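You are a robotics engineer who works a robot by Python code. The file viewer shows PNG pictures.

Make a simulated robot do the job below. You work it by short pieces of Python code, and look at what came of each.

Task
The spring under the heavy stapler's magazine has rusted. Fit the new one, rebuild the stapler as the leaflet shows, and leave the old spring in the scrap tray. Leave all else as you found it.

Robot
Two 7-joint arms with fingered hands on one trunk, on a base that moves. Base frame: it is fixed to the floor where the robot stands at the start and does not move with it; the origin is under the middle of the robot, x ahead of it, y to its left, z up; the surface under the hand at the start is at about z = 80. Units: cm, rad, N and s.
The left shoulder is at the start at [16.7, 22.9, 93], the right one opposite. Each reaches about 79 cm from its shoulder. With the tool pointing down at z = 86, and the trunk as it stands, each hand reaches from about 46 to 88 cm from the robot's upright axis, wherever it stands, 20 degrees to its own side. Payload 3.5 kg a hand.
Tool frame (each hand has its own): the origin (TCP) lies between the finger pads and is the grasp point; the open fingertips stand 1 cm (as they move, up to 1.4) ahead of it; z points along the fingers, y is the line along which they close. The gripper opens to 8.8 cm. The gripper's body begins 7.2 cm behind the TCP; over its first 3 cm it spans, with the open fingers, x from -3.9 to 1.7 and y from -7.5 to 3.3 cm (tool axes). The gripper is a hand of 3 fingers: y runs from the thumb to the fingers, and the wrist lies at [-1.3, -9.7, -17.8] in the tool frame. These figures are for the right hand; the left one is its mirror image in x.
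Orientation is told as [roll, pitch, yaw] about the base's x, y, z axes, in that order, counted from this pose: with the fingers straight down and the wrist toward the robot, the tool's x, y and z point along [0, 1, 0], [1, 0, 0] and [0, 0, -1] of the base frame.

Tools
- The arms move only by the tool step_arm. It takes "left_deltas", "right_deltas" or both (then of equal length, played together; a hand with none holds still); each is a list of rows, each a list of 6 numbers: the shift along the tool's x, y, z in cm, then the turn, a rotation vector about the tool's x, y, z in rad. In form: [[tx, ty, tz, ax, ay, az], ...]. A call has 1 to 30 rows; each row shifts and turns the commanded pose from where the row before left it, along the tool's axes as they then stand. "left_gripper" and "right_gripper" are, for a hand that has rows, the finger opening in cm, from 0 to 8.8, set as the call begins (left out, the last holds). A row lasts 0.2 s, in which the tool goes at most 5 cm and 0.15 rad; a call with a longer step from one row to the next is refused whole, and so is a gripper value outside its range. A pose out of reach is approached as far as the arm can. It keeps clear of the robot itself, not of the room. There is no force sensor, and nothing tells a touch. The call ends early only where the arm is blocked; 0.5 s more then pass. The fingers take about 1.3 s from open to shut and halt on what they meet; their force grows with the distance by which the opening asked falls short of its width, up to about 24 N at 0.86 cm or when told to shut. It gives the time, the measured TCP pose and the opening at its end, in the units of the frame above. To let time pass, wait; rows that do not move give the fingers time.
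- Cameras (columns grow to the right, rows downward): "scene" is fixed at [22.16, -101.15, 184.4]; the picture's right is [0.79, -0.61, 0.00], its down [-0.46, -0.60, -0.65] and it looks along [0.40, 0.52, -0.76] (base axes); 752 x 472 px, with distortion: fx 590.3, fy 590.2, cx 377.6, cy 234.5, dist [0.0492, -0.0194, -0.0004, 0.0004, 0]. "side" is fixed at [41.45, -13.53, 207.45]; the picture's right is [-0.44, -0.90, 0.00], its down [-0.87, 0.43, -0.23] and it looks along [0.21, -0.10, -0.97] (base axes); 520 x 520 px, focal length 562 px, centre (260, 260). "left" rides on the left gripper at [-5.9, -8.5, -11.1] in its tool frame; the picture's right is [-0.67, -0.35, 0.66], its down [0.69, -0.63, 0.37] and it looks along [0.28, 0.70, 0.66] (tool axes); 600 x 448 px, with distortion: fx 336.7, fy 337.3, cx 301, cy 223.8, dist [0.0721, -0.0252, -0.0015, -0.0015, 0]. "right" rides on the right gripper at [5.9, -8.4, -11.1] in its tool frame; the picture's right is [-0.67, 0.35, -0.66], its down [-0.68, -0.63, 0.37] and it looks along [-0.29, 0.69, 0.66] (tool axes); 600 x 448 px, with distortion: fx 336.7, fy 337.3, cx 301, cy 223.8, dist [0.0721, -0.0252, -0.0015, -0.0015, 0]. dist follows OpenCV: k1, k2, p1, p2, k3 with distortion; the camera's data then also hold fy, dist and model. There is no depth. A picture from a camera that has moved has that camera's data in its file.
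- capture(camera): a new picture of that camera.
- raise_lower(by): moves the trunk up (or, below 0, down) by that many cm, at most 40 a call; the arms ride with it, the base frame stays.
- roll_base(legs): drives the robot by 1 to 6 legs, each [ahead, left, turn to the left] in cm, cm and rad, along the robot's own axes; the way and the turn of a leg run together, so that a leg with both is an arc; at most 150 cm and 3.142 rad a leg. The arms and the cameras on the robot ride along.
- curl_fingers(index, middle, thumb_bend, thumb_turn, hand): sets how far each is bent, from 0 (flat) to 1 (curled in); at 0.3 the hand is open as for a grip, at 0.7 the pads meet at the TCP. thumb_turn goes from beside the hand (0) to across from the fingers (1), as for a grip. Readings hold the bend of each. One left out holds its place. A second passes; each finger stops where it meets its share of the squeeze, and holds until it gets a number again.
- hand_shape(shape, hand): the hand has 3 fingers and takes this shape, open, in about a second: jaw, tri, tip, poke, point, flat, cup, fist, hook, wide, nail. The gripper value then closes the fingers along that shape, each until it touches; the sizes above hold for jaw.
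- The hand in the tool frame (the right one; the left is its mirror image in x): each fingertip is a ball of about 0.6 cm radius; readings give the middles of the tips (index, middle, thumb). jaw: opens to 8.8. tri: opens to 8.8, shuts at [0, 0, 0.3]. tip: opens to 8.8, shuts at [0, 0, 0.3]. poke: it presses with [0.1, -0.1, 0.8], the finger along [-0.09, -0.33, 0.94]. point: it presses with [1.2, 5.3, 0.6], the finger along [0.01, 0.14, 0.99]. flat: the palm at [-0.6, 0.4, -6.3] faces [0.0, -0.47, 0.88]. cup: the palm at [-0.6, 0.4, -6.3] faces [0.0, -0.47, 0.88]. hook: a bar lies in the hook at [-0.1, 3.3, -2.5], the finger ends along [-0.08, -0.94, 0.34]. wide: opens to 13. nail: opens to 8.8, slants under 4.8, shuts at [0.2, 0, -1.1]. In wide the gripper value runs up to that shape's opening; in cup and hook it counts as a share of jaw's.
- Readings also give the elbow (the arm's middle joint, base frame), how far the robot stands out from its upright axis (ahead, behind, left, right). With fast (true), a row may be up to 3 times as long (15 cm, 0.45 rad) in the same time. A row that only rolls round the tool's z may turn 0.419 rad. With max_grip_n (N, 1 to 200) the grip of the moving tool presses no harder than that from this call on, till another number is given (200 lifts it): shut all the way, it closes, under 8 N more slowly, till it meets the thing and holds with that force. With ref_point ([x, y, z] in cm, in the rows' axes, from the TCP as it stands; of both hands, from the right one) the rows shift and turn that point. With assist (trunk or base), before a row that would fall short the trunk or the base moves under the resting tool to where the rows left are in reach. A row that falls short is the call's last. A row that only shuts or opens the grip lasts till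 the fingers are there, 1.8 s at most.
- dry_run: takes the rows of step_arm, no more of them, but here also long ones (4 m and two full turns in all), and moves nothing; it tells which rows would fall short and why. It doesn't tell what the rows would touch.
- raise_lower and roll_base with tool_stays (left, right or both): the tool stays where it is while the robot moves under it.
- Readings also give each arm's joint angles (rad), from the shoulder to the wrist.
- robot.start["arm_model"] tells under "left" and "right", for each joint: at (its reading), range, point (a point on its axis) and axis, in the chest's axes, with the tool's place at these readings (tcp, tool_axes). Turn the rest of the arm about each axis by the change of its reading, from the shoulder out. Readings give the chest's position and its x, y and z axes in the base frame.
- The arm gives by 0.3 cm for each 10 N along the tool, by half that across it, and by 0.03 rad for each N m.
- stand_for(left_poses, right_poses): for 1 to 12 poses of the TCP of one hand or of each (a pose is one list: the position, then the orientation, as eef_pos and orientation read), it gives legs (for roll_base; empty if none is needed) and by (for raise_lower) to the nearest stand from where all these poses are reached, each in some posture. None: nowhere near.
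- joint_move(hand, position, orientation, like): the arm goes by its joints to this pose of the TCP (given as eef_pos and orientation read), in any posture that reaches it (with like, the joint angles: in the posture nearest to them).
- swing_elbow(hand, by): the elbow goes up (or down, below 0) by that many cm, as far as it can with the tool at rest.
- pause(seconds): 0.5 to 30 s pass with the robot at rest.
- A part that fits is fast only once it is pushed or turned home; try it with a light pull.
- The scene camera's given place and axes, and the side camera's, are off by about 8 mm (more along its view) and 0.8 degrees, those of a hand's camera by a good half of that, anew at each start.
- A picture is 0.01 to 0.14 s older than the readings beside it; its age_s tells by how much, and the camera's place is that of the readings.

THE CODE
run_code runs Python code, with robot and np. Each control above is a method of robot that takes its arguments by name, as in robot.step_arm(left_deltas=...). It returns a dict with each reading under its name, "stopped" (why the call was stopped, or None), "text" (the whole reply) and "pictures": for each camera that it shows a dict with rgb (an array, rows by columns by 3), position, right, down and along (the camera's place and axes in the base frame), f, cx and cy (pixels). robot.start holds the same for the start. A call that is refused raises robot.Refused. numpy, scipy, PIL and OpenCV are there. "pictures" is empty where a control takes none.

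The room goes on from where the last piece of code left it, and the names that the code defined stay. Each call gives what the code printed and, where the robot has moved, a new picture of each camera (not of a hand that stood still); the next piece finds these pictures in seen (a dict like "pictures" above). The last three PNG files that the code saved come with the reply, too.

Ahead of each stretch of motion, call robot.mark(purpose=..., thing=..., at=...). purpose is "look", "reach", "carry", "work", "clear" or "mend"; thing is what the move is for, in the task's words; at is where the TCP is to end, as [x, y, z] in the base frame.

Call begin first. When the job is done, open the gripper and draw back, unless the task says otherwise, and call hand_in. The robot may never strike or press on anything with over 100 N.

Request:
begin()

```text
The code runs in /workdir/runs/start0.
clock: 0.0
left_eef_pos: [49.34, 18.77, 113.58]
left_orientation: [0.0, 0.001, 0.003]
left_finger_gap: 8.76
left_shape: jaw
left_bend: [0.3, 0.3, 0.3, 0.97]
left_fingertips: [[-0.55, 4.92, 0.19], [0.92, 5.01, 0.32], [-0.07, -5.05, 0.14]]
left_joint angles: [2.918, 1.306, -1.323, 1.611, 2.754, -2.447, 1.902]
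left_elbow: [31.26, 40.53, 112.95]
right_eef_pos: [49.83, -18.91, 107.34]
right_orientation: [-0.001, 0.001, 0.001]
right_finger_gap: 8.75
right_shape: jaw
right_bend: [0.3, 0.3, 0.3, 0.97]
right_fingertips: [[0.52, 4.93, 0.2], [-0.83, 4.96, 0.34], [-0.05, -5.0, 0.04]]
right_joint angles: [2.73, 1.408, -1.213, 1.859, -2.215, 2.316, -2.92]
right_elbow: [31.75, -43.0, 109.7]
trunk travel left (down, up): [-2.5, 43.0]
robot x, y, heading: [0.03, -0.08, -0.0]
stands out: [56.2, 24.9, 47.3, 49.9]
chest position: [11.52, -0.04, 91.54]
chest axes: [[0.8841, 0.0, -0.4674], [0.0, 1.0, 0.0001], [0.4674, -0.0001, 0.8841]]
at 0 s; pictures: scene, right, left, side
```

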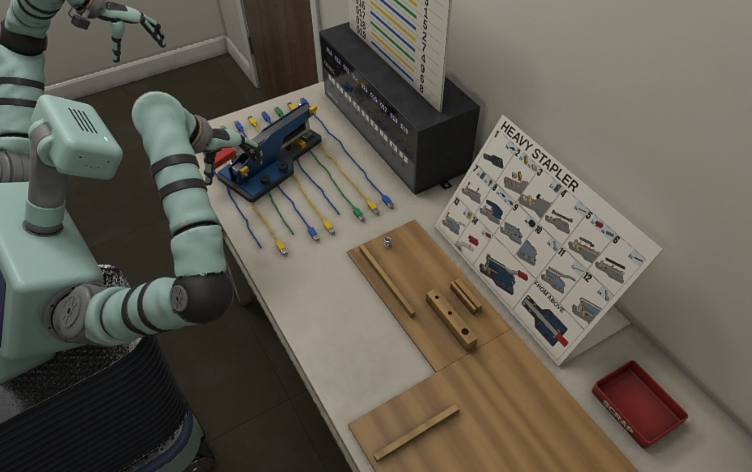

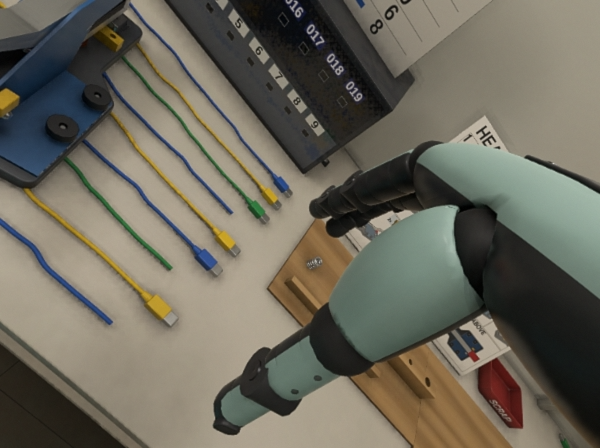

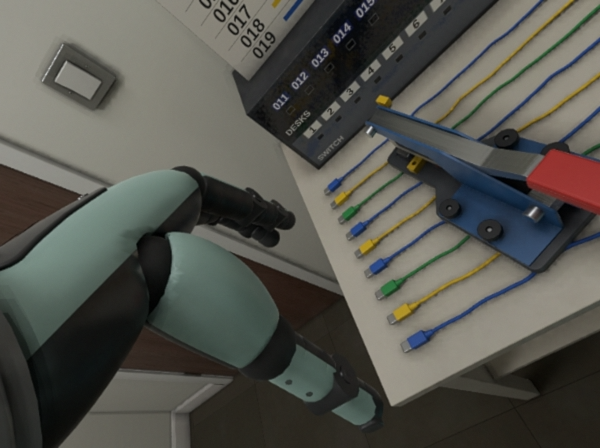

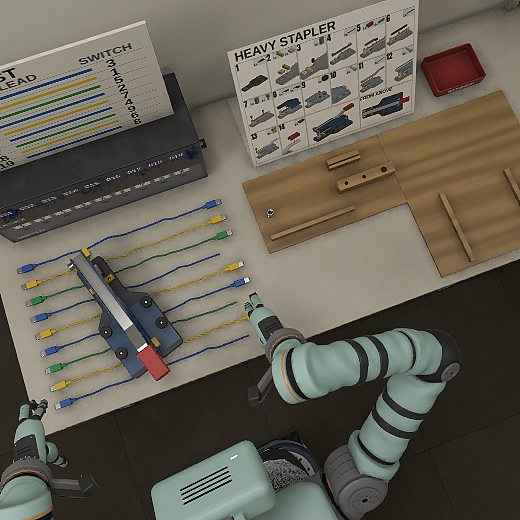

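```python
import cv2, os
from PIL import Image
print(robot.start.keys())
print(os.getcwd())
P=robot.start['pictures']
for k,v in P.items():
    print(k,{a:(b if a!='rgb' else b.shape) for a,b in v.items()})
def crop(img,box,s,name,interp=Image.LANCZOS):
    im=Image.fromarray(img).crop(box); im=im.resize((int(im.width*s),int(im.height*s)),interp); im.save(name); return im
crop(P['scene']['rgb'],(425,105,675,375),4.5,'a.png')
crop(P['side']['rgb'],(220,0,430,175),6,'b.png')
crop(P['side']['rgb'],(40,230,210,400),6,'c.png')
print(robot.start['arm_model'])
```

```text
dict_keys(['stopped', 'text', 'clock', 'left_eef_pos', 'left_orientation', 'left_finger_gap', 'left_shape', 'left_bend', 'left_fingertips', 'left_joint angles', 'left_elbow', 'right_eef_pos', 'right_orientation', 'right_finger_gap', 'right_shape', 'right_bend', 'right_fingertips', 'right_joint angles', 'right_elbow', 'trunk travel left (down, up)', 'robot x, y, heading', 'stands out', 'chest position', 'chest axes', 'pictures', 'arm_model'])
/workdir/runs/start0
scene {'position': array([  22.16, -101.15,  184.4 ]), 'right': array([ 0.7933, -0.6088,  0.    ]), 'down': array([-0.4603, -0.5999, -0.6544]), 'along': array([ 0.3984,  0.5192, -0.7561]), 'f': 590.3, 'cx': 377.6, 'cy': 234.5, 'fy': 590.2, 'dist': array([ 0.0492, -0.0194, -0.0004,  0.0004,  0.    ]), 'model': 'radial', 'age_s': 0.05, 'rgb': (472, 752, 3)}
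right {'position': array([ 41.3 , -13.1 , 118.38]), 'right': array([ 0.3489, -0.6713,  0.6539]), 'down': array([-0.6316, -0.6839, -0.3651]), 'along': array([ 0.6923, -0.2858, -0.6627]), 'f': 336.7, 'cx': 301.0, 'cy': 223.8, 'fy': 337.3, 'dist': array([ 0.0721, -0.0252, -0.0015, -0.0015,  0.    ]), 'model': 'radial', 'age_s': 0.029, 'rgb': (448, 600, 3)}
left {'position': array([ 40.99,  12.91, 124.65]), 'right': array([-0.3485, -0.6698, -0.6558]), 'down': array([-0.6301,  0.6853, -0.3651]), 'along': array([ 0.694 ,  0.286 , -0.6608]), 'f': 336.7, 'cx': 301.0, 'cy': 223.8, 'fy': 337.3, 'dist': array([ 0.0721, -0.0252, -0.0015, -0.0015,  0.    ]), 'model': 'radial', 'age_s': 0.045, 'rgb': (448, 600, 3)}
side {'position': array([ 41.45, -13.53, 207.45]), 'right': array([-0.4429, -0.8966,  0.    ]), 'down': array([-0.8717,  0.4306, -0.2339]), 'along': array([ 0.2097, -0.1036, -0.9723]), 'f': 561.7, 'cx': 260.0, 'cy': 260.0, 'age_s': 0.098, 'rgb': (520, 520, 3)}
{'left': {'at': [2.91906, 1.30638, -1.32331, 1.61059, 2.75483, -2.4466, 1.90223], 'range': [[-1.15192, 2.96706], [-0.40143, 2.56563], [-2.56563, 2.56563], [0.03491, 2.51327], [-2.86234, 2.86234], [-2.86234, 2.86234], [-3.00197, 3.00197]], 'point': [[3.51, 17.31, -0.04], [3.93, 22.88, 3.72], [4.96, 28.78, 10.48], [7.19, 40.39, 28.17], [6.91, 35.12, 36.18], [5.63, 20.09, 48.45], [10.62, 20.09, 46.13]], 'axis': [[0.0015, -0.9554, -0.2955], [-0.9764, -0.0652, 0.2059], [-0.1143, -0.653, -0.7487], [0.9915, -0.1217, -0.0453], [0.0661, 0.7729, -0.631], [-0.7987, 0.2808, -0.5322], [-0.907, 0.0, 0.4212]], 'slides': [False, False, False, False, False, False, False], 'tcp': [22.55, 18.82, 37.32], 'tool_axes': [[-0.0005, 1.0, -0.001], [0.8822, 0.0009, 0.4708], [0.4708, -0.0006, -0.8822]]}, 'right': {'at': [2.73022, 1.40883, -1.21353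, 1.8579, -2.2143, 2.31553, -2.92063], 'range': [[-1.15192, 2.96706], [-0.40143, 2.56563], [-2.56563, 2.56563], [0.03491, 2.51327], [-2.86234, 2.86234], [-2.86234, 2.86234], [-3.00197, 3.00197]], 'point': [[3.51, -17.29, -0.04], [4.29, -22.91, 3.61], [5.87, -29.54, 9.54], [9.58, -43.09, 25.51], [9.72, -36.82, 32.77], [8.96, -20.33, 43.04], [13.95, -20.33, 40.72]], 'axis': [[-0.0015, -0.9553, 0.2956], [0.9185, -0.1182, -0.3774], [0.1749, -0.7344, 0.6558], [-0.9845, -0.123, 0.1248], [-0.039, 0.8482, 0.5283], [0.3737, 0.8451, -0.3824], [0.9068, 0.0001, -0.4217]], 'slides': [False, False, False, False, False, False, False], 'tcp': [25.88, -19.06, 31.9], 'tool_axes': [[0.0002, 1.0, 0.0007], [0.8825, -0.0005, 0.4704], [0.4704, 0.0006, -0.8825]]}}
at 0 s; pictures: a.png, b.png, c.png
```

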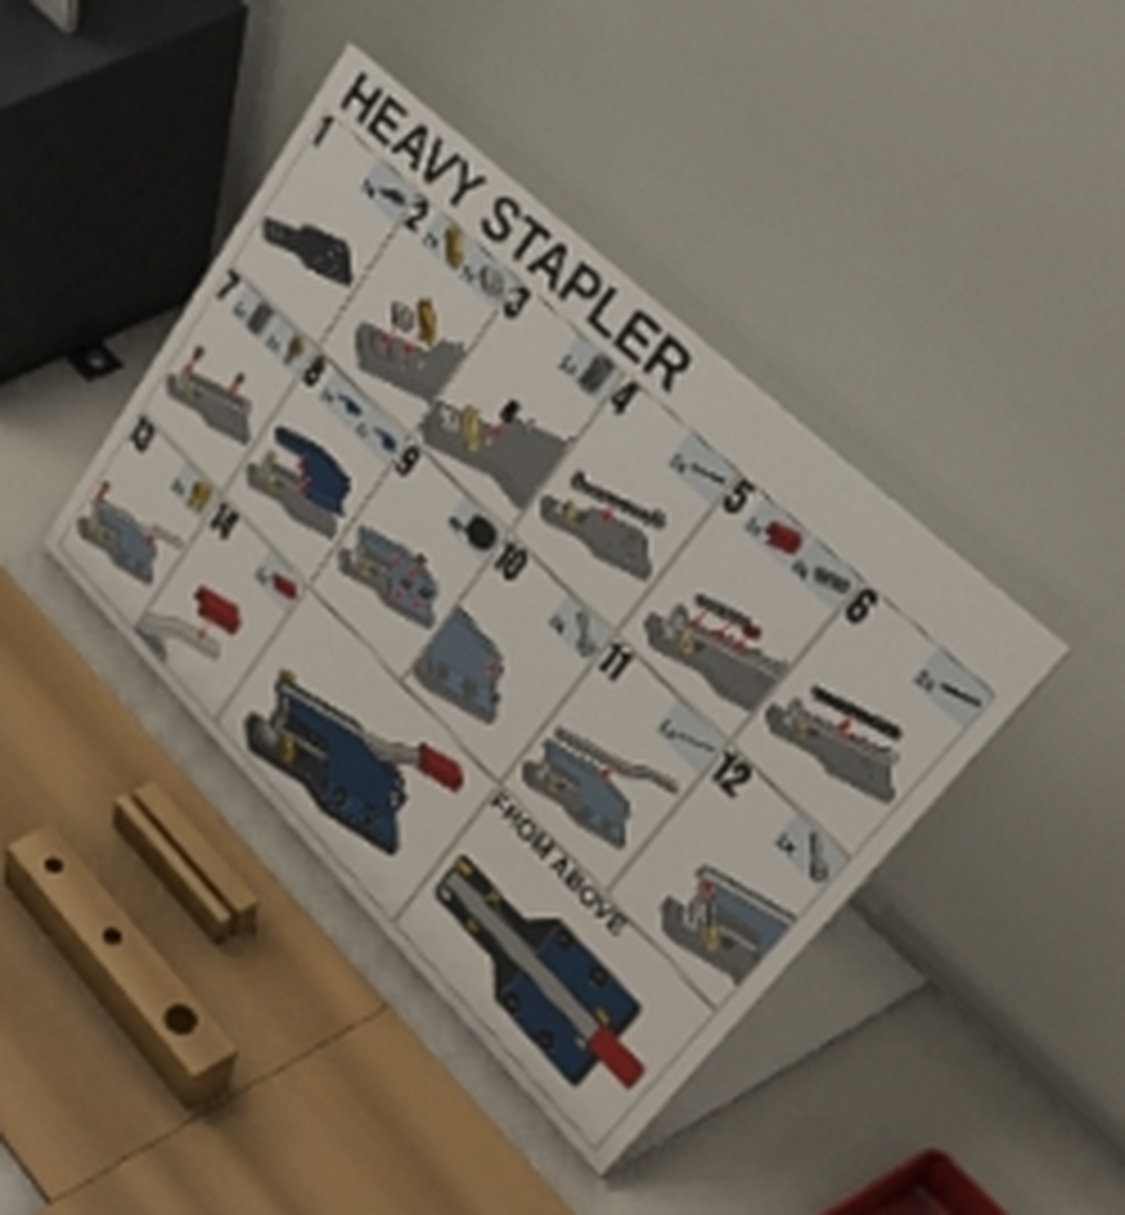

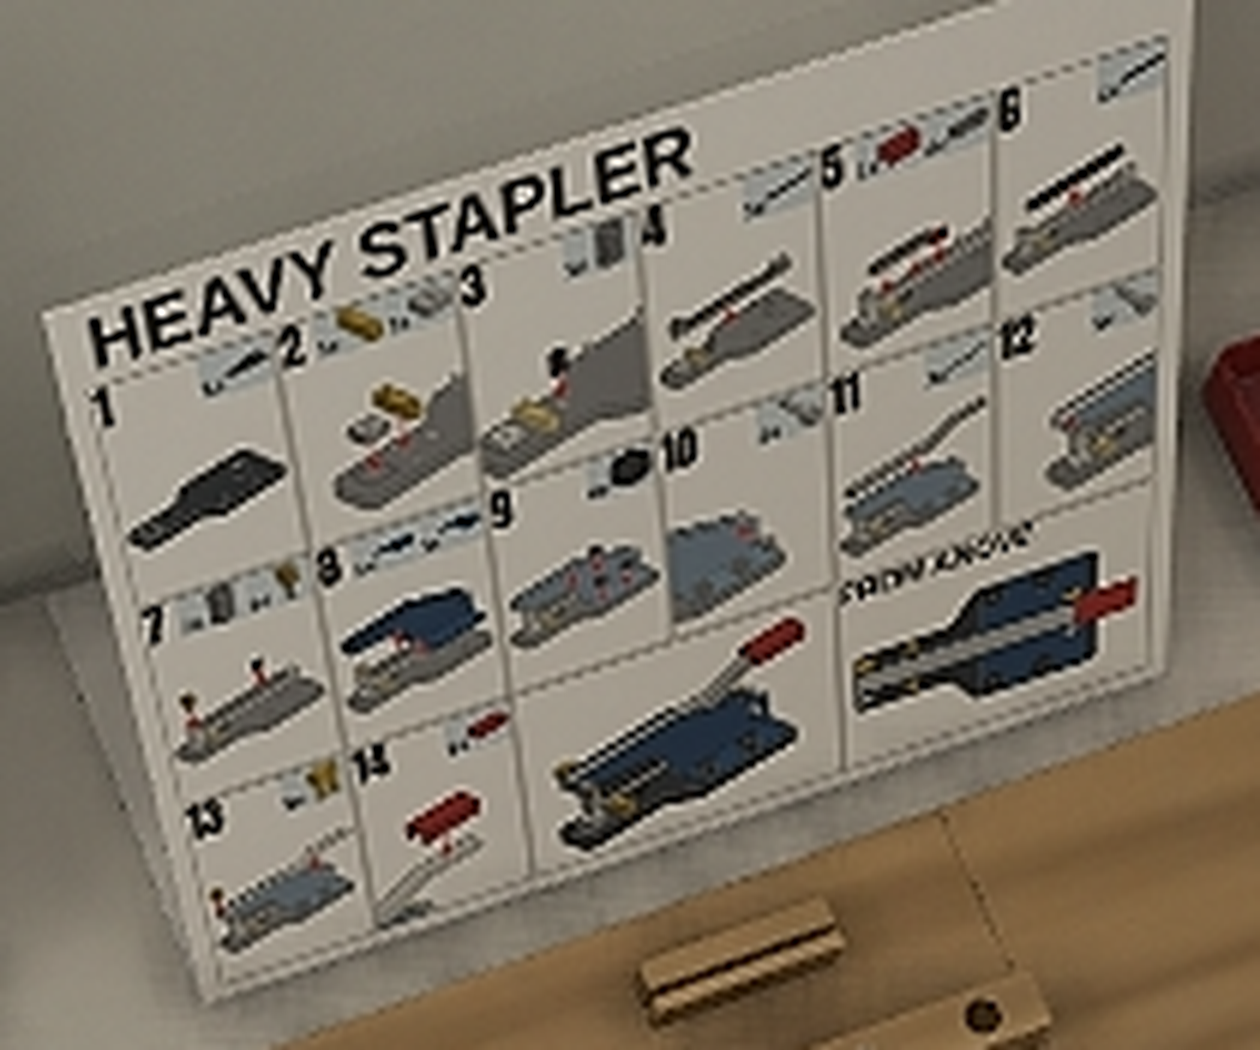

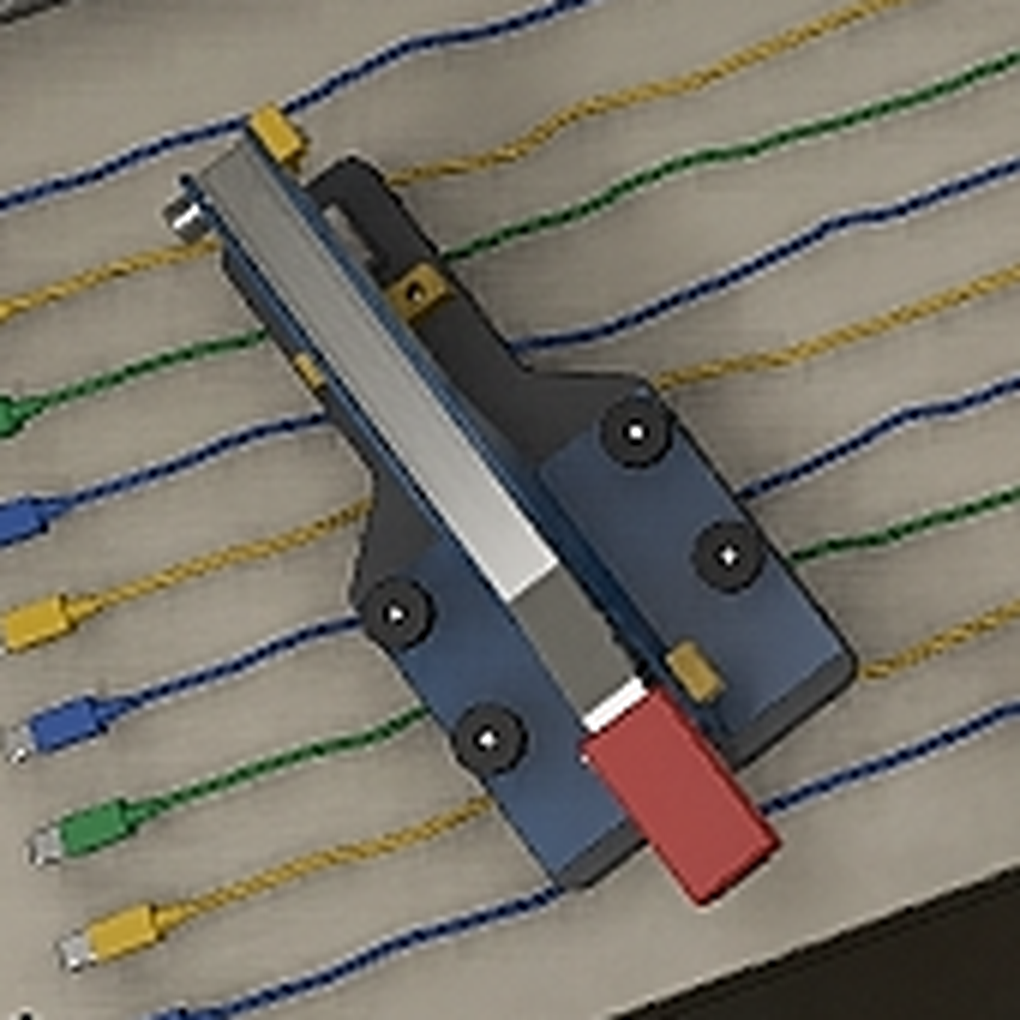

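```python
crop(P['left']['rgb'],(350,70,600,290),5,'a.png',Image.BICUBIC)
crop(P['right']['rgb'],(0,0,170,200),6,'b.png',Image.BICUBIC)
crop(P['scene']['rgb'],(195,85,345,215),8,'c.png',Image.BICUBIC)
```

```text
at 0 s; pictures: a.png, b.png, c.png
```

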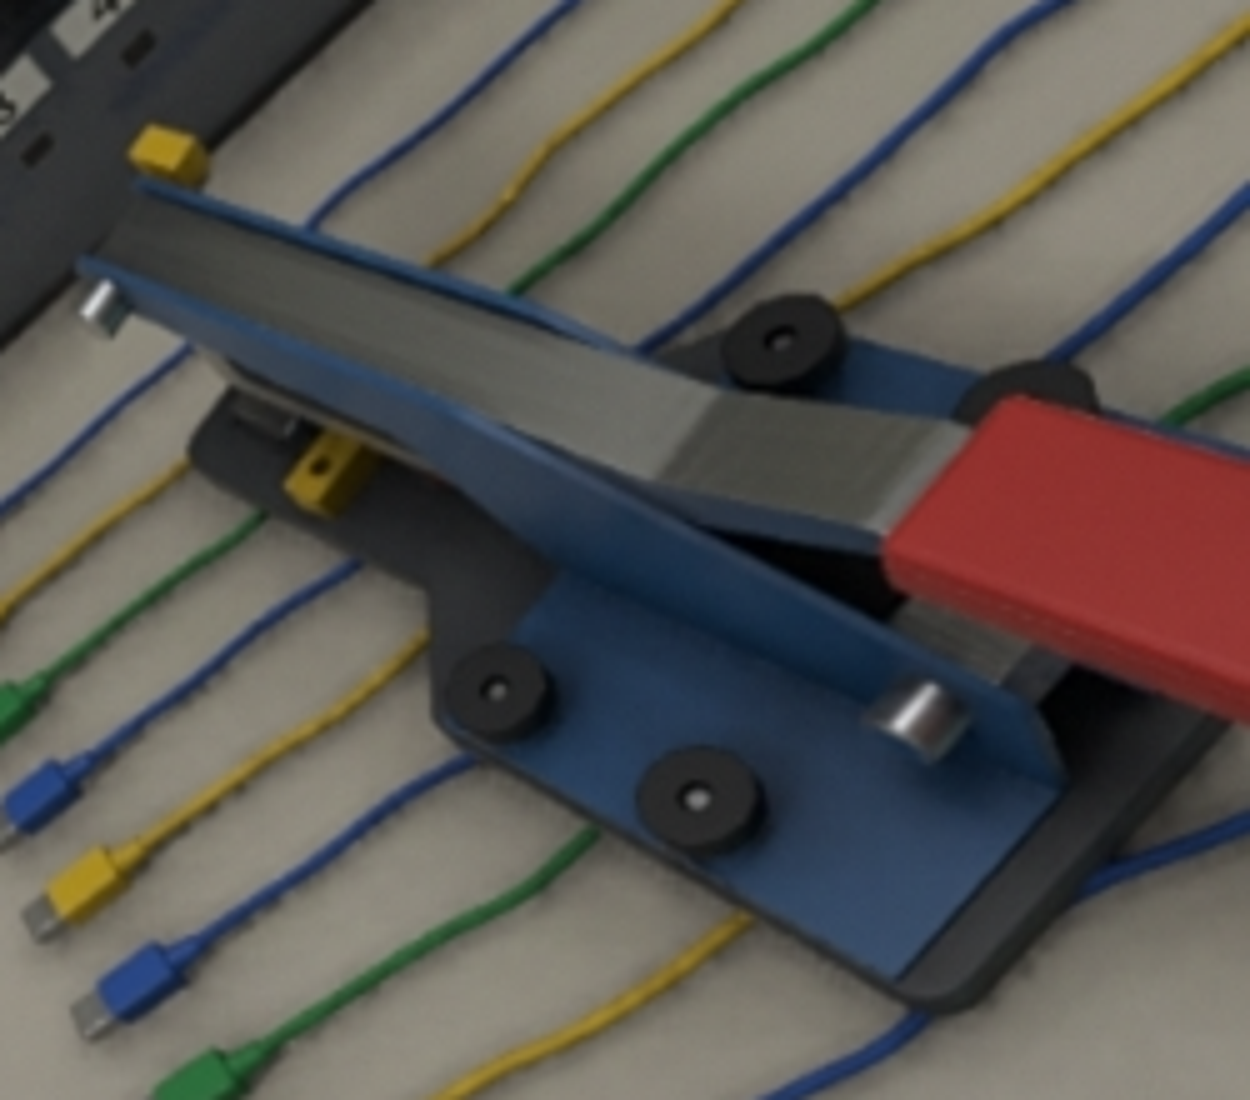

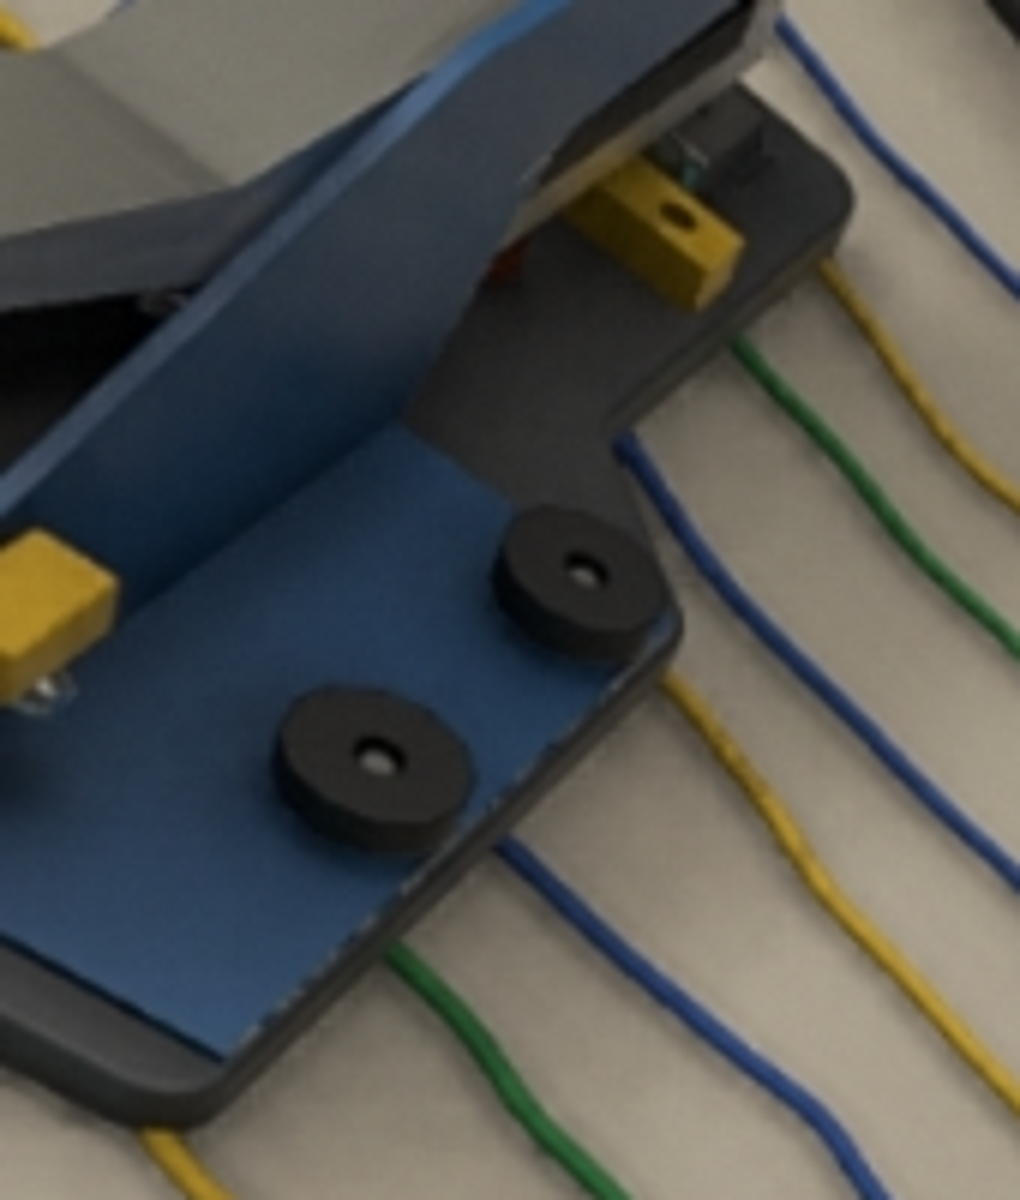

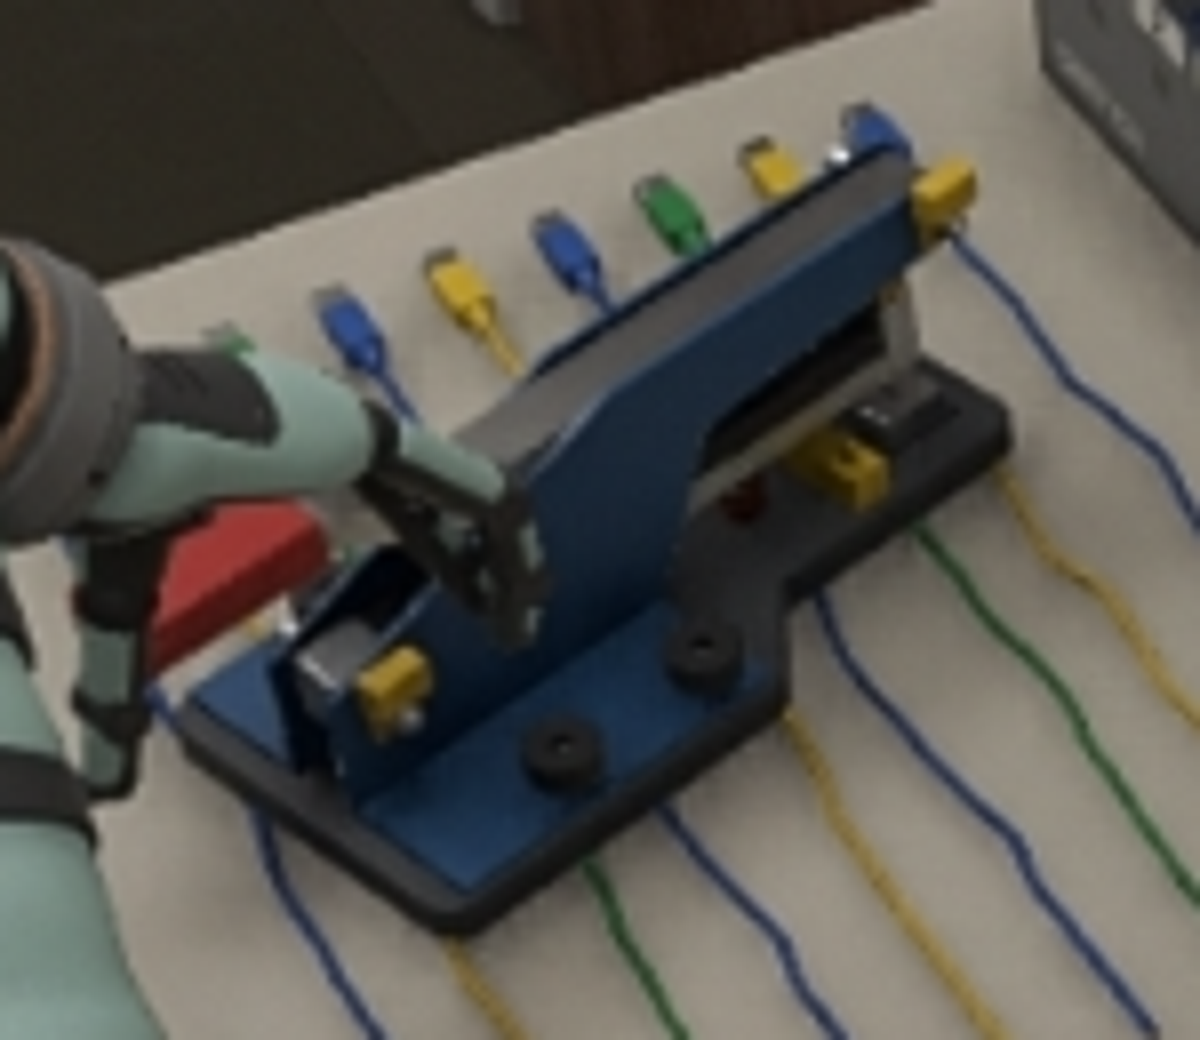

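```python
from scipy.spatial.transform import Rotation as Rot, Slerp
from scipy.optimize import least_squares
from PIL import ImageDraw
np.set_printoptions(precision=3,suppress=True,linewidth=160)
R0=np.array([[0,1,0],[1,0,0],[0,0,-1.]]).T
def ori2R(o): return Rot.from_euler('xyz',o).as_matrix()@R0
def R2ori(R): return Rot.from_matrix(R@R0.T).as_euler('xyz')
def camR(c):
    M=np.array([c['right'],c['down'],c['along']],float)
    u,s,vt=np.linalg.svd(M); return u@vt
def camK(c): return np.array([[c['f'],0,c['cx']],[0,c.get('fy',c['f']),c['cy']],[0,0,1.]])
def camD(c): return np.array(c.get('dist',np.zeros(5)),float)
def proj(c,X):
    X=np.atleast_2d(np.array(X,float)); q=(X-c['position'])@camR(c).T
    x=q[:,0]/q[:,2]; y=q[:,1]/q[:,2]; k1,k2,p1,p2,k3=camD(c); r2=x*x+y*y
    r2c=np.minimum(r2,2.0)
    g=1+k1*r2c+k2*r2c*r2c
    xd=x*g+2*p1*x*y+p2*(r2+2*x*x); yd=y*g+p1*(r2+2*y*y)+2*p2*x*y
    K=camK(c); return np.stack([K[0,0]*xd+K[0,2],K[1,1]*yd+K[1,2]],1)
def ray(c,uv):
    p=cv2.undistortPointsIter(np.array([[uv]],float),camK(c),camD(c),None,None,(3,50,1e-9))[0,0]
    d=camR(c).T@np.array([p[0],p[1],1.]); return d/np.linalg.norm(d)
def onz(c,uv,z):
    d=ray(c,uv); return c['position']+d*(z-c['position'][2])/d[2]
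def tri(obs):
    A=np.zeros((3,3)); b=np.zeros(3)
    for c,uv in obs:
        d=ray(c,uv); M=np.eye(3)-np.outer(d,d); A+=M; b+=M@c['position']
    X=np.linalg.solve(A,b)
    X=least_squares(lambda X:np.concatenate([proj(c,X)[0]-uv for c,uv in obs]),X).x
    return X,[np.round(proj(c,X)[0]-uv,1).tolist() for c,uv in obs]
def zoom(c,box,s,name,marks=None,gam=1.0,grid=True,lines=None):
    img=c['rgb']
    if gam!=1: img=(255*(img/255.)**gam).astype(np.uint8)
    im=Image.fromarray(img).crop(box); im=im.resize((int(im.width*s),int(im.height*s)),Image.BICUBIC)
    d=ImageDraw.Draw(im)
    T=lambda u,v:((u+0.5-box[0])*s,(v+0.5-box[1])*s)
    if grid:
        st=10 if s>=4 else (20 if s>=2.5 else 50)
        for u in range((box[0]//st+1)*st,box[2],st):
            x,_=T(u,0); d.line([x,0,x,8],fill=(255,255,0)); d.text((x-8,9),str(u),fill=(255,255,0))
        for v in range((box[1]//st+1)*st,box[3],st):
            _,y=T(0,v); d.line([0,y,8,y],fill=(255,255,0)); d.text((10,y-5),str(v),fill=(255,255,0))
    if marks is not None:
        for u,v in marks:
            x,y=T(u,v); d.line([x-6,y,x+6,y],fill=(255,0,255)); d.line([x,y-6,x,y+6],fill=(255,0,255))
    if lines is not None:
        for L in lines:
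            d.line([T(u,v) for u,v in L],fill=(0,255,0))
    if name: im.save(name)
    return im
zoom(P['side'],(235,130,520,290),4.5,'a.png')
zoom(P['scene'],(335,205,540,472),4.5,'b.png')
zoom(P['right'],(260,215,380,330),8,'c.png')
```

```text
at 0 s; pictures: a.png, b.png, c.png
```

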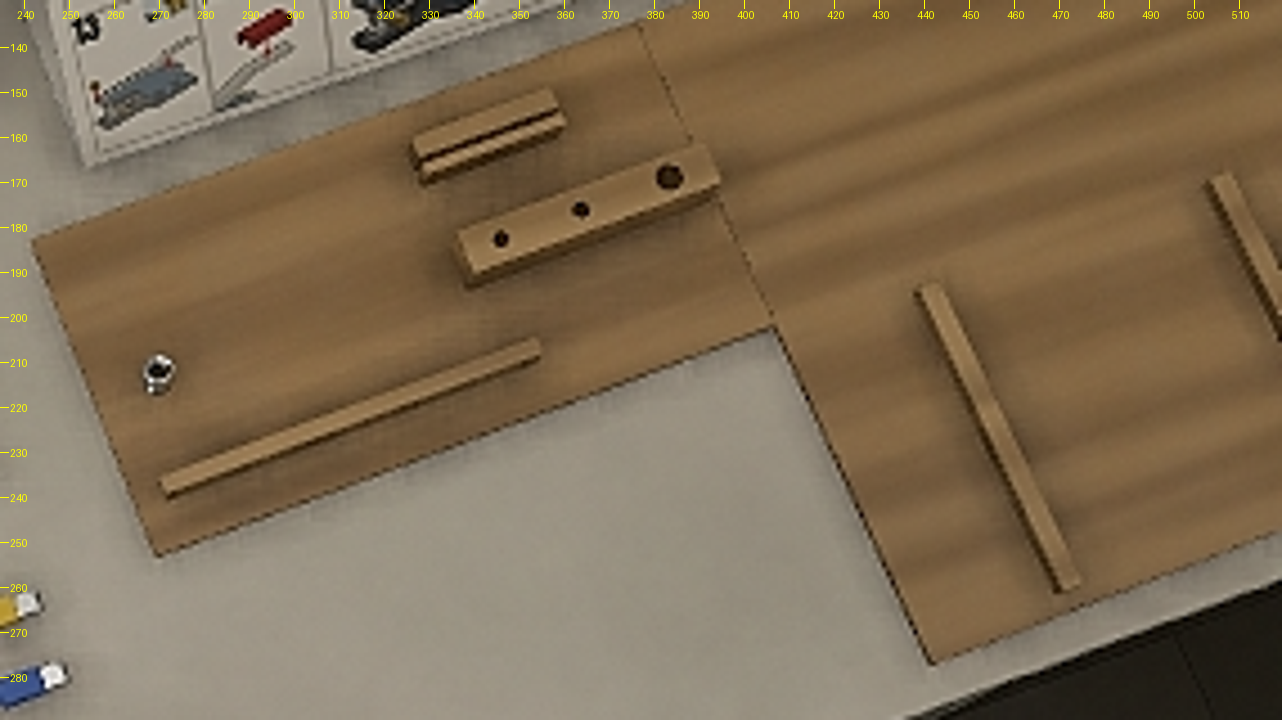

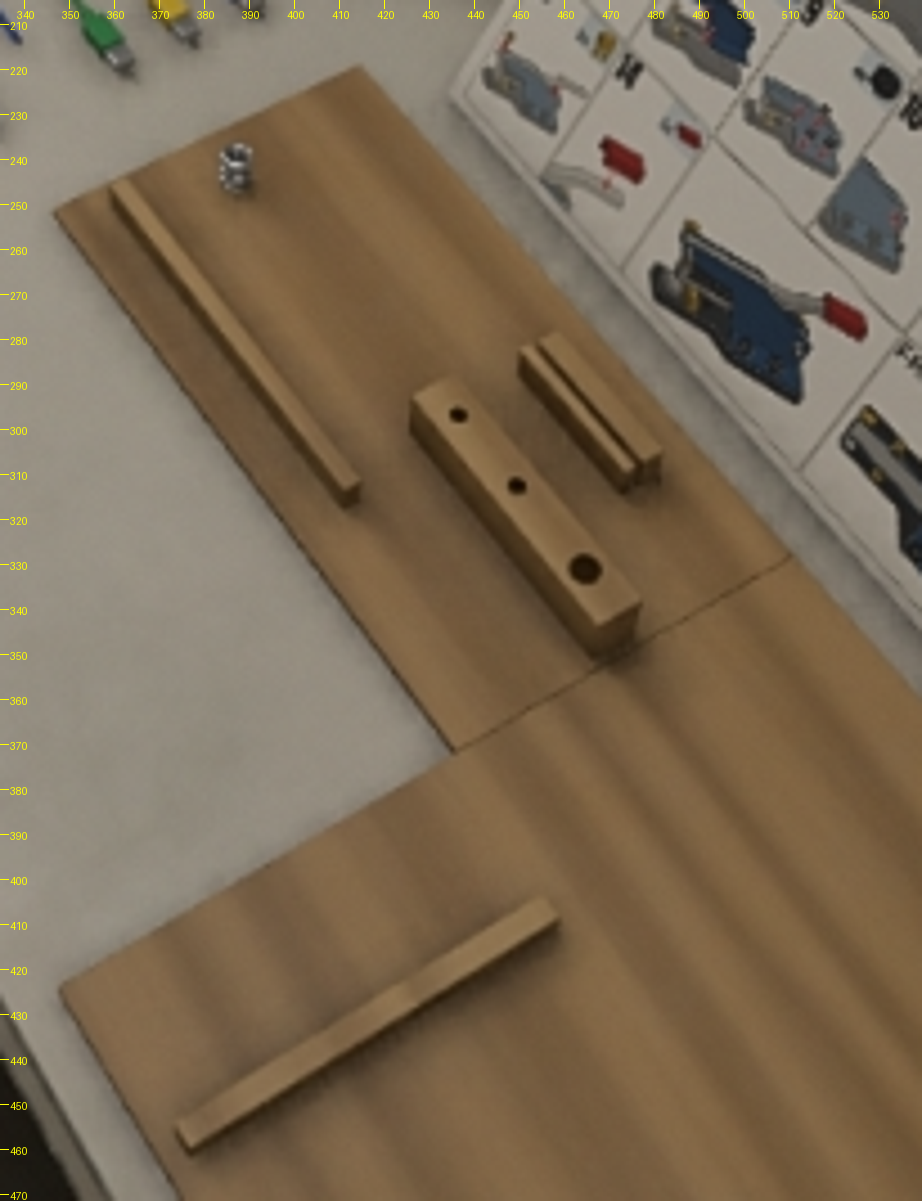

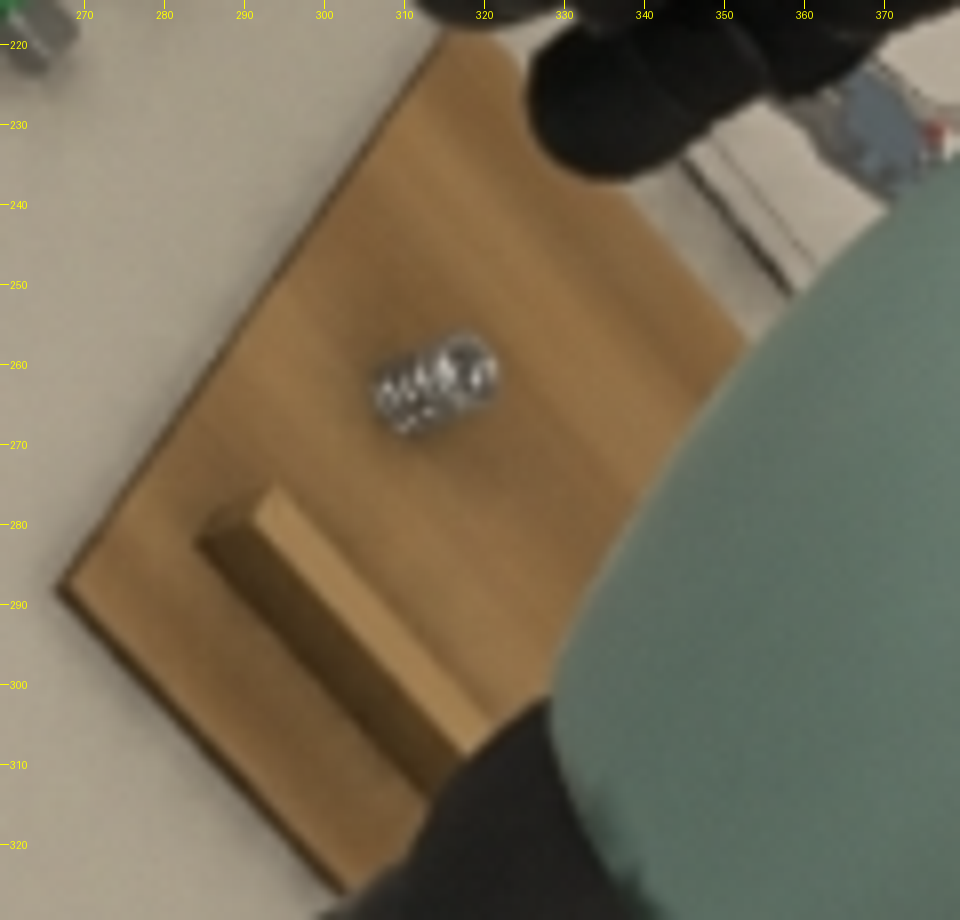

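```python
S,C,Rr,Ll=P['side'],P['scene'],P['right'],P['left']
def px(box,s,x,y): return np.array([box[0]+x/s-0.5, box[1]+y/s-0.5])
bs=((40,230),6); bl=((350,70),5); br=((0,0),6); bc=((195,85),8)
pts={
'nutRF':[(S,px(*bs,636,432)),(Rr,px(*br,586,572)),(C,px(*bc,704,645)),(Ll,px(*bl,782,340))],
'nutRR':[(S,px(*bs,729,556)),(Rr,px(*br,379,760)),(C,px(*bc,565,746))],
'nutLF':[(S,px(*bs,396,614)),(Ll,px(*bl,498,690))],
'nutLR':[(S,px(*bs,488,738)),(Ll,px(*bl,698,798))],
'clipF':[(S,px(*bs,272,130)),(Ll,px(*bl,162,146)),(C,px(*bc,945,178))],
'clipR':[(S,px(*bs,692,670)),(Rr,px(*br,40,600)),(C,px(*bc,392,672))],
'pinF':[(S,px(*bs,183,215)),(Ll,px(*bl,105,305))],
'guideholeR':[(S,px(*bs,416,293)),(Rr,px(*br,680,213)),(C,px(*bc,846,460))],
}
bs2=((235,130),4.5); bc2=((335,205),4.5); br2=((260,215),8)
pts.update({
'h1':[(S,px(*bs2,501,239)),(C,px(*bc2,458,414))],
'h2':[(S,px(*bs2,581,209)),(C,px(*bc2,517,485))],
'h3':[(S,px(*bs2,670,177)),(C,px(*bc2,585,568))],
'springtop':[(S,px(*bs2,158,370)),(C,px(*bc2,236,153)),(Rr,px(*br2,472,362))],
'bc1':[(S,px(*bs2,157,556)),(C,px(*bc2,53,212)),(Rr,px(*br2,60,588))],
'bc2':[(S,px(*bs2,32,241)),(C,px(*bc2,360,66))],
'bc3':[(S,px(*bs2,774,325)),(C,px(*bc2,455,750))],
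'bc4':[(S,px(*bs2,931,663)),(C,px(*bc2,60,990))],
'rail1a':[(S,px(*bs2,930,285)),(C,px(*bc2,552,906))],
'rail1b':[(S,px(*bs2,1070,585)),(C,px(*bc2,184,1134))],
'bar_a':[(S,px(*bs2,165,484)),(C,px(*bc2,119,183))],
'bar_b':[(S,px(*bs2,539,345)),(C,px(*bc2,350,488))],
'slot_a':[(S,px(*bs2,418,161)),(C,px(*bc2,536,342))],
'slot_b':[(S,px(*bs2,560,110)),(C,px(*bc2,640,464))],
'lfTL':[(S,px((220,0),6,42,313)),(C,px((425,105),4.5,349,42))],
'lfBL':[(S,px((220,0),6,208,1003)),(C,px((425,105),4.5,43,545))],
'lfBR':[(S,px((220,0),6,1165,680)),(C,px((425,105),4.5,604,1173))],
})
for k,o in pts.items():
    print(k,*tri(o))
print(onz(S,(452,70),82), onz(C,(640,403),82))
```

```text
nutRF [69.509  0.741 82.957] [[1.6, 6.9], [2.5, 0.9], [-2.4, 3.5], [-4.2, -1.2]]
nutRR [64.6    0.189 81.665] [[-1.8, 5.5], [2.5, -1.6], [-0.1, 4.1]]
nutLF [69.252 11.248 79.028] [[3.1, 0.4], [-1.8, 0.4]]
nutLR [63.251  9.901 78.577] [[4.0, 1.1], [-2.1, 0.1]]
clipF [84.413  6.847 90.18 ] [[1.9, 3.0], [-4.1, -1.4], [1.3, 4.1]]
clipR [60.592  2.717 85.298] [[-1.7, 6.4], [2.3, -1.4], [-0.3, 3.8]]
pinF [84.733 11.083 86.645] [[3.2, -0.2], [-2.2, 0.8]]
guideholeR [79.352  6.71  81.861] [[-2.2, 3.8], [2.0, -0.4], [0.6, 2.0]]
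h1 [ 75.267 -52.799  83.49 ] [[0.5, 3.2], [2.5, -1.3]]
h2 [ 74.84  -57.326  83.465] [[0.5, 3.4], [2.6, -1.4]]
h3 [ 74.305 -62.357  83.451] [[0.5, 3.6], [2.7, -1.4]]
springtop [ 76.678 -34.119  82.459] [[2.6, 4.0], [1.5, 2.2], [0.9, -4.0]]
bc1 [ 68.134 -29.875  79.643] [[2.7, 5.2], [1.0, 3.2], [1.6, -4.5]]
bc2 [ 87.35  -31.352  80.503] [[0.3, 2.0], [1.8, -1.0]]
bc3 [ 65.27  -64.424  80.282] [[0.6, 4.0], [3.0, -1.5]]
bc4 [ 45.65  -62.663  79.961] [[1.0, 4.8], [3.5, -1.5]]
rail1a [ 63.322 -72.467  81.337] [[0.7, 4.2], [3.0, -1.5]]
rail1b [ 45.876 -70.656  81.111] [[1.1, 5.2], [3.7, -1.5]]
bar_a [ 71.587 -31.404  82.4  ] [[0.4, 2.5], [2.2, -1.1]]
bar_b [ 69.484 -52.212  82.032] [[0.6, 3.7], [3.0, -1.5]]
slot_a [ 81.513 -51.345  82.318] [[0.4, 2.7], [2.2, -1.2]]
slot_b [ 80.604 -59.415  82.398] [[0.4, 3.2], [2.4, -1.3]]
lfTL [104.614 -37.208 106.884] [[0.1, 1.7], [1.5, -1.0]]
lfBL [ 89.65  -35.85   80.677] [[0.3, 2.4], [2.0, -1.1]]
lfBR [ 85.125 -77.818  80.009] [[0.3, 2.7], [1.8, -1.1]]
[ 91.057 -91.585  82.   ] [ 89.302 -92.162  82.   ]
at 0 s; pictures: none, as the robot has not moved
```

```python
st=robot.start
def pose_of(r,h): return np.array(r[h+'_eef_pos'],float), ori2R(r[h+'_orientation'])
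HE={}
for h in ('left','right'):
    p,R=pose_of(st,h); c=P[h]
    HE[h]=(R.T@(c['position']-p), camR(c)@R)
    print(h,HE[h])
def vcam(h,p,R):
    t,M=HE[h]; Mb=M@R.T
    c=dict(P[h]); c.update(position=p+R@t,right=Mb[0],down=Mb[1],along=Mb[2]); return c
TL=np.array([104.6,-37.2,106.9]); BL=np.array([89.65,-35.85,80.5]); BR=np.array([85.1,-77.8,80.3])
ex=(BR-BL); ey=(TL-BL); n=np.cross(ex,ey); n/=np.linalg.norm(n); print(n)
LP=lambda a,b:BL+a*ex+b*ey
def leaf_lines(c):
    L=[]
    for a in np.linspace(0.02,0.98,7): L.append(proj(c,[LP(a,b) for b in np.linspace(0.02,0.88,10)]))
    for b in np.linspace(0.02,0.88,4): L.append(proj(c,[LP(a,b) for a in np.linspace(0.02,0.98,10)]))
    return L
ims=[]
for a,b,d,o in [(0.25,0.45,21,[0,-0.1,-0.55]),(0.62,0.5,21,[0,-0.1,-0.6])]:
    R=ori2R(o); cp=LP(a,b)+n*d; p=cp-R@HE['right'][0]
    c=vcam('right',p,R)
    tips=np.array([[0.5,4.9,0.2],[-0.9,5,0.3],[0,-5,0.1],[0,6.2,-5]])@R.T+p
    print(p,(tips-BL)@n, robot.stand_for(right_poses=[list(p)+list(o)]))
    ims.append(zoom(c,(0,0,600,448),1,None,lines=leaf_lines(c)))
W=Image.new('RGB',(1200,448)); W.paste(ims[0],(0,0)); W.paste(ims[1],(600,0)); W.save('a.png')
zoom(S,(0,260,520,520),2.4,'b.png')
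print([onz(S,uv,80) for uv in [(27,432),(250,352),(520,258)]], onz(S,(300,438),30))
```

```text
left (array([ -5.835,  -8.379, -11.062]), array([[-0.669, -0.35 ,  0.656],
       [ 0.687, -0.628,  0.366],
       [ 0.284,  0.695,  0.66 ]]))
right (array([  5.807,  -8.535, -11.037]), array([[-0.672,  0.348, -0.654],
       [-0.683, -0.632,  0.366],
       [-0.286,  0.693,  0.662]]))
[-0.865  0.091  0.494]
[ 82.229 -54.991  92.579] [ 6.75   7.143 14.236  8.95 ] {'stopped': None, 'text': 'legs: [[15.0, -7.5, 0.0]]\nby: 0.0', 'legs': [[15.0, -7.5, 0.0]], 'by': 0.0, 'pictures': {}}
[ 80.789 -70.825  93.825] [ 7.241  7.69  14.552  9.476] {'stopped': None, 'text': 'legs: [[15.0, -22.5, 0.0]]\nby: 0.0', 'legs': [[15.0, -22.5, 0.0]], 'by': 0.0, 'pictures': {}}
[array([56.893, 35.328, 80.   ]), array([ 50.885, -15.687,  80.   ]), array([ 42.473, -81.771,  80.   ])] [ 24.818 -18.785  30.   ]
at 0 s; pictures: scene, side, a.png, b.png
```

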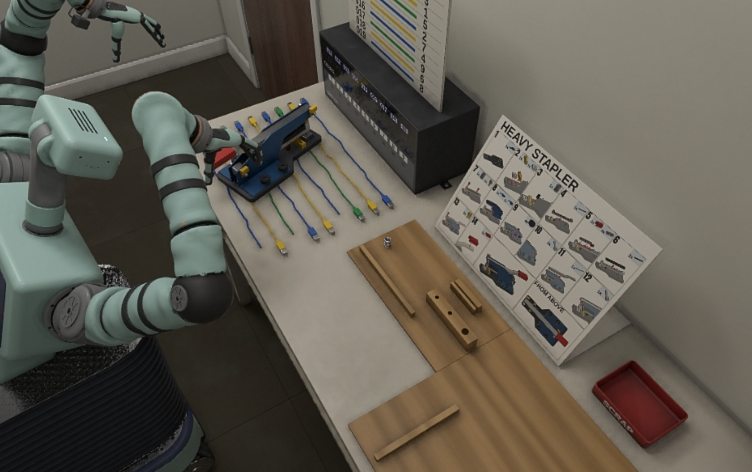

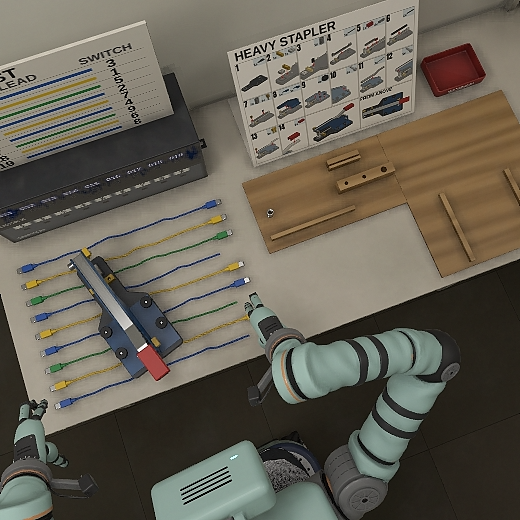

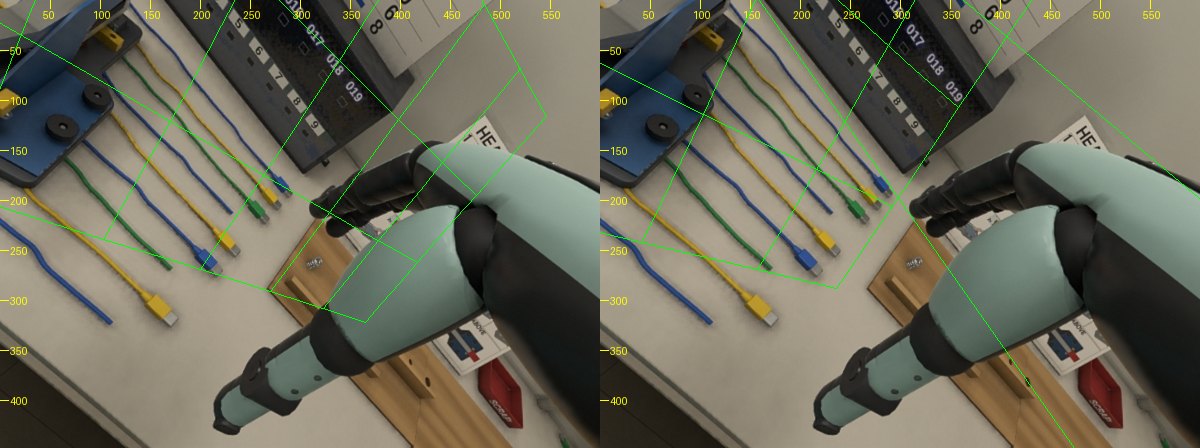

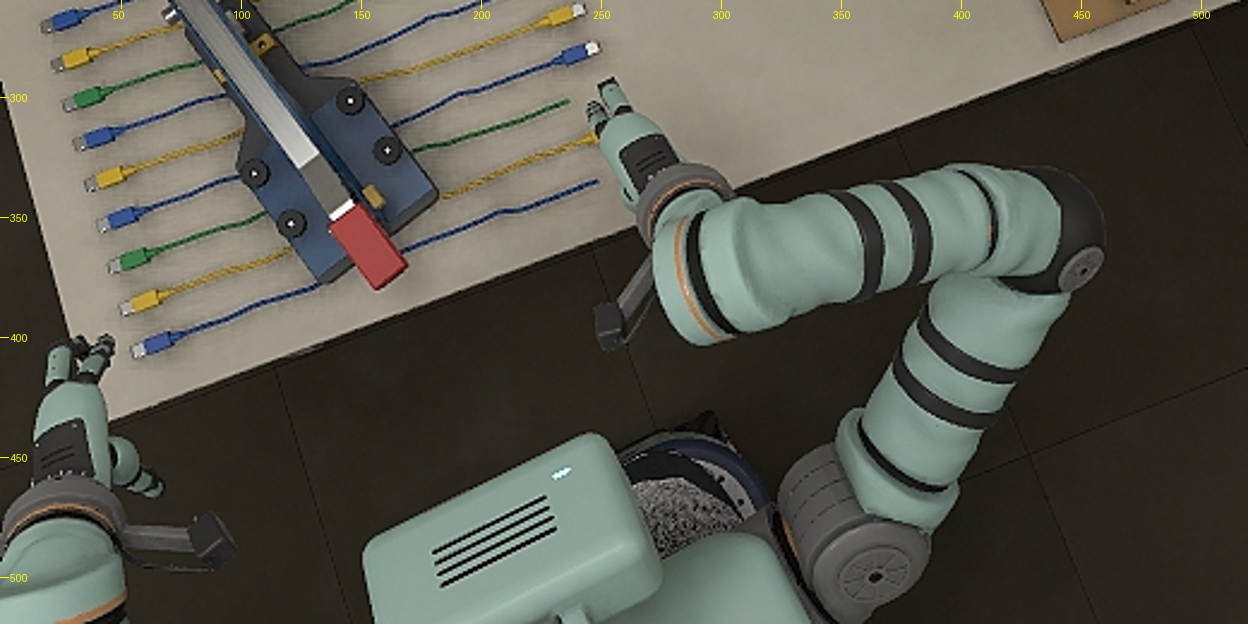

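```python
from scipy.optimize import minimize
from scipy.ndimage import distance_transform_edt, map_coordinates
m=Image.new('L',(600,448),255); d=ImageDraw.Draw(m)
d.polygon([(305,205),(340,178),(430,138),(520,150),(600,180),(600,448),(210,448),(210,410),(255,345),(325,300),(345,260),(322,235)],fill=0)
m=np.array(m)>0; mp=np.pad(m,400)
sd=distance_transform_edt(mp)-distance_transform_edt(~mp)
def plan_view(a0,a1,b0,b1,x0):
    G=np.array([LP(a,b) for a in np.linspace(a0,a1,4) for b in np.linspace(b0,b1,4)])
    def f(x):
        p=x[:3]*10;R=ori2R(x[3:]); c=vcam('right',p,R); uv=proj(c,G)
        s=map_coordinates(sd,[uv[:,1]+400,uv[:,0]+400],order=1,mode='nearest')
        du=proj(c,G+ex/42)-uv; dv=proj(c,G+ey/30)-uv
        res=np.sqrt(np.abs(du[:,0]*dv[:,1]-du[:,1]*dv[:,0]))
        tips=np.array([[0.5,4.9,0.2],[-0.9,5,0.3],[0,-5,0.1],[0,6.2,-5]])@R.T+p
        pen=np.sum(np.maximum(0,12-s)**2)*0.01+np.sum(np.maximum(0,5-(tips-BL)@n)**2)+np.sum(np.maximum(0,90-tips[:,2])**2)
        f.res=res
        return -res.min()-0.3*res.mean()+pen+4*(x[3]**2+(x[4]+0.2)**2+0.5*(x[5]+0.3)**2)
    r=minimize(f,x0,method='Powell'); r=minimize(f,r.x,method='Nelder-Mead',options=dict(maxiter=3000)); f(r.x)
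    return r.x[:3]*10,r.x[3:],f.res
VA=plan_view(0.02,0.5,0.05,0.86,np.array([8.2,-4.8,9.4,0,-0.1,-0.4]))
VB=plan_view(0.48,0.98,0.05,0.86,np.array([8.0,-6.8,9.4,0,-0.1,-0.4]))
for v in (VA,VB): print(v)
print(robot.stand_for(right_poses=[list(v[0])+list(v[1]) for v in (VA,VB)])['text'])
```

```text
(array([ 84.83 , -54.11 , 110.836]), array([ 0.148, -0.216,  0.171]), array([10.309, 10.317, 10.336, 10.455, 10.383, 10.333, 10.309, 10.408, 10.489, 10.411, 10.363, 10.453, 10.646, 10.577, 10.532, 10.624]))
(array([ 82.304, -73.838, 111.273]), array([-0.064, -0.147,  0.328]), array([10.243, 10.255, 10.282, 10.408, 10.257, 10.21 , 10.194, 10.301, 10.305, 10.231, 10.194, 10.291, 10.407, 10.344, 10.312, 10.412]))
legs: [[22.5, -37.5, 0.0]]
by: 10.0
at 0 s; pictures: scene, side
```

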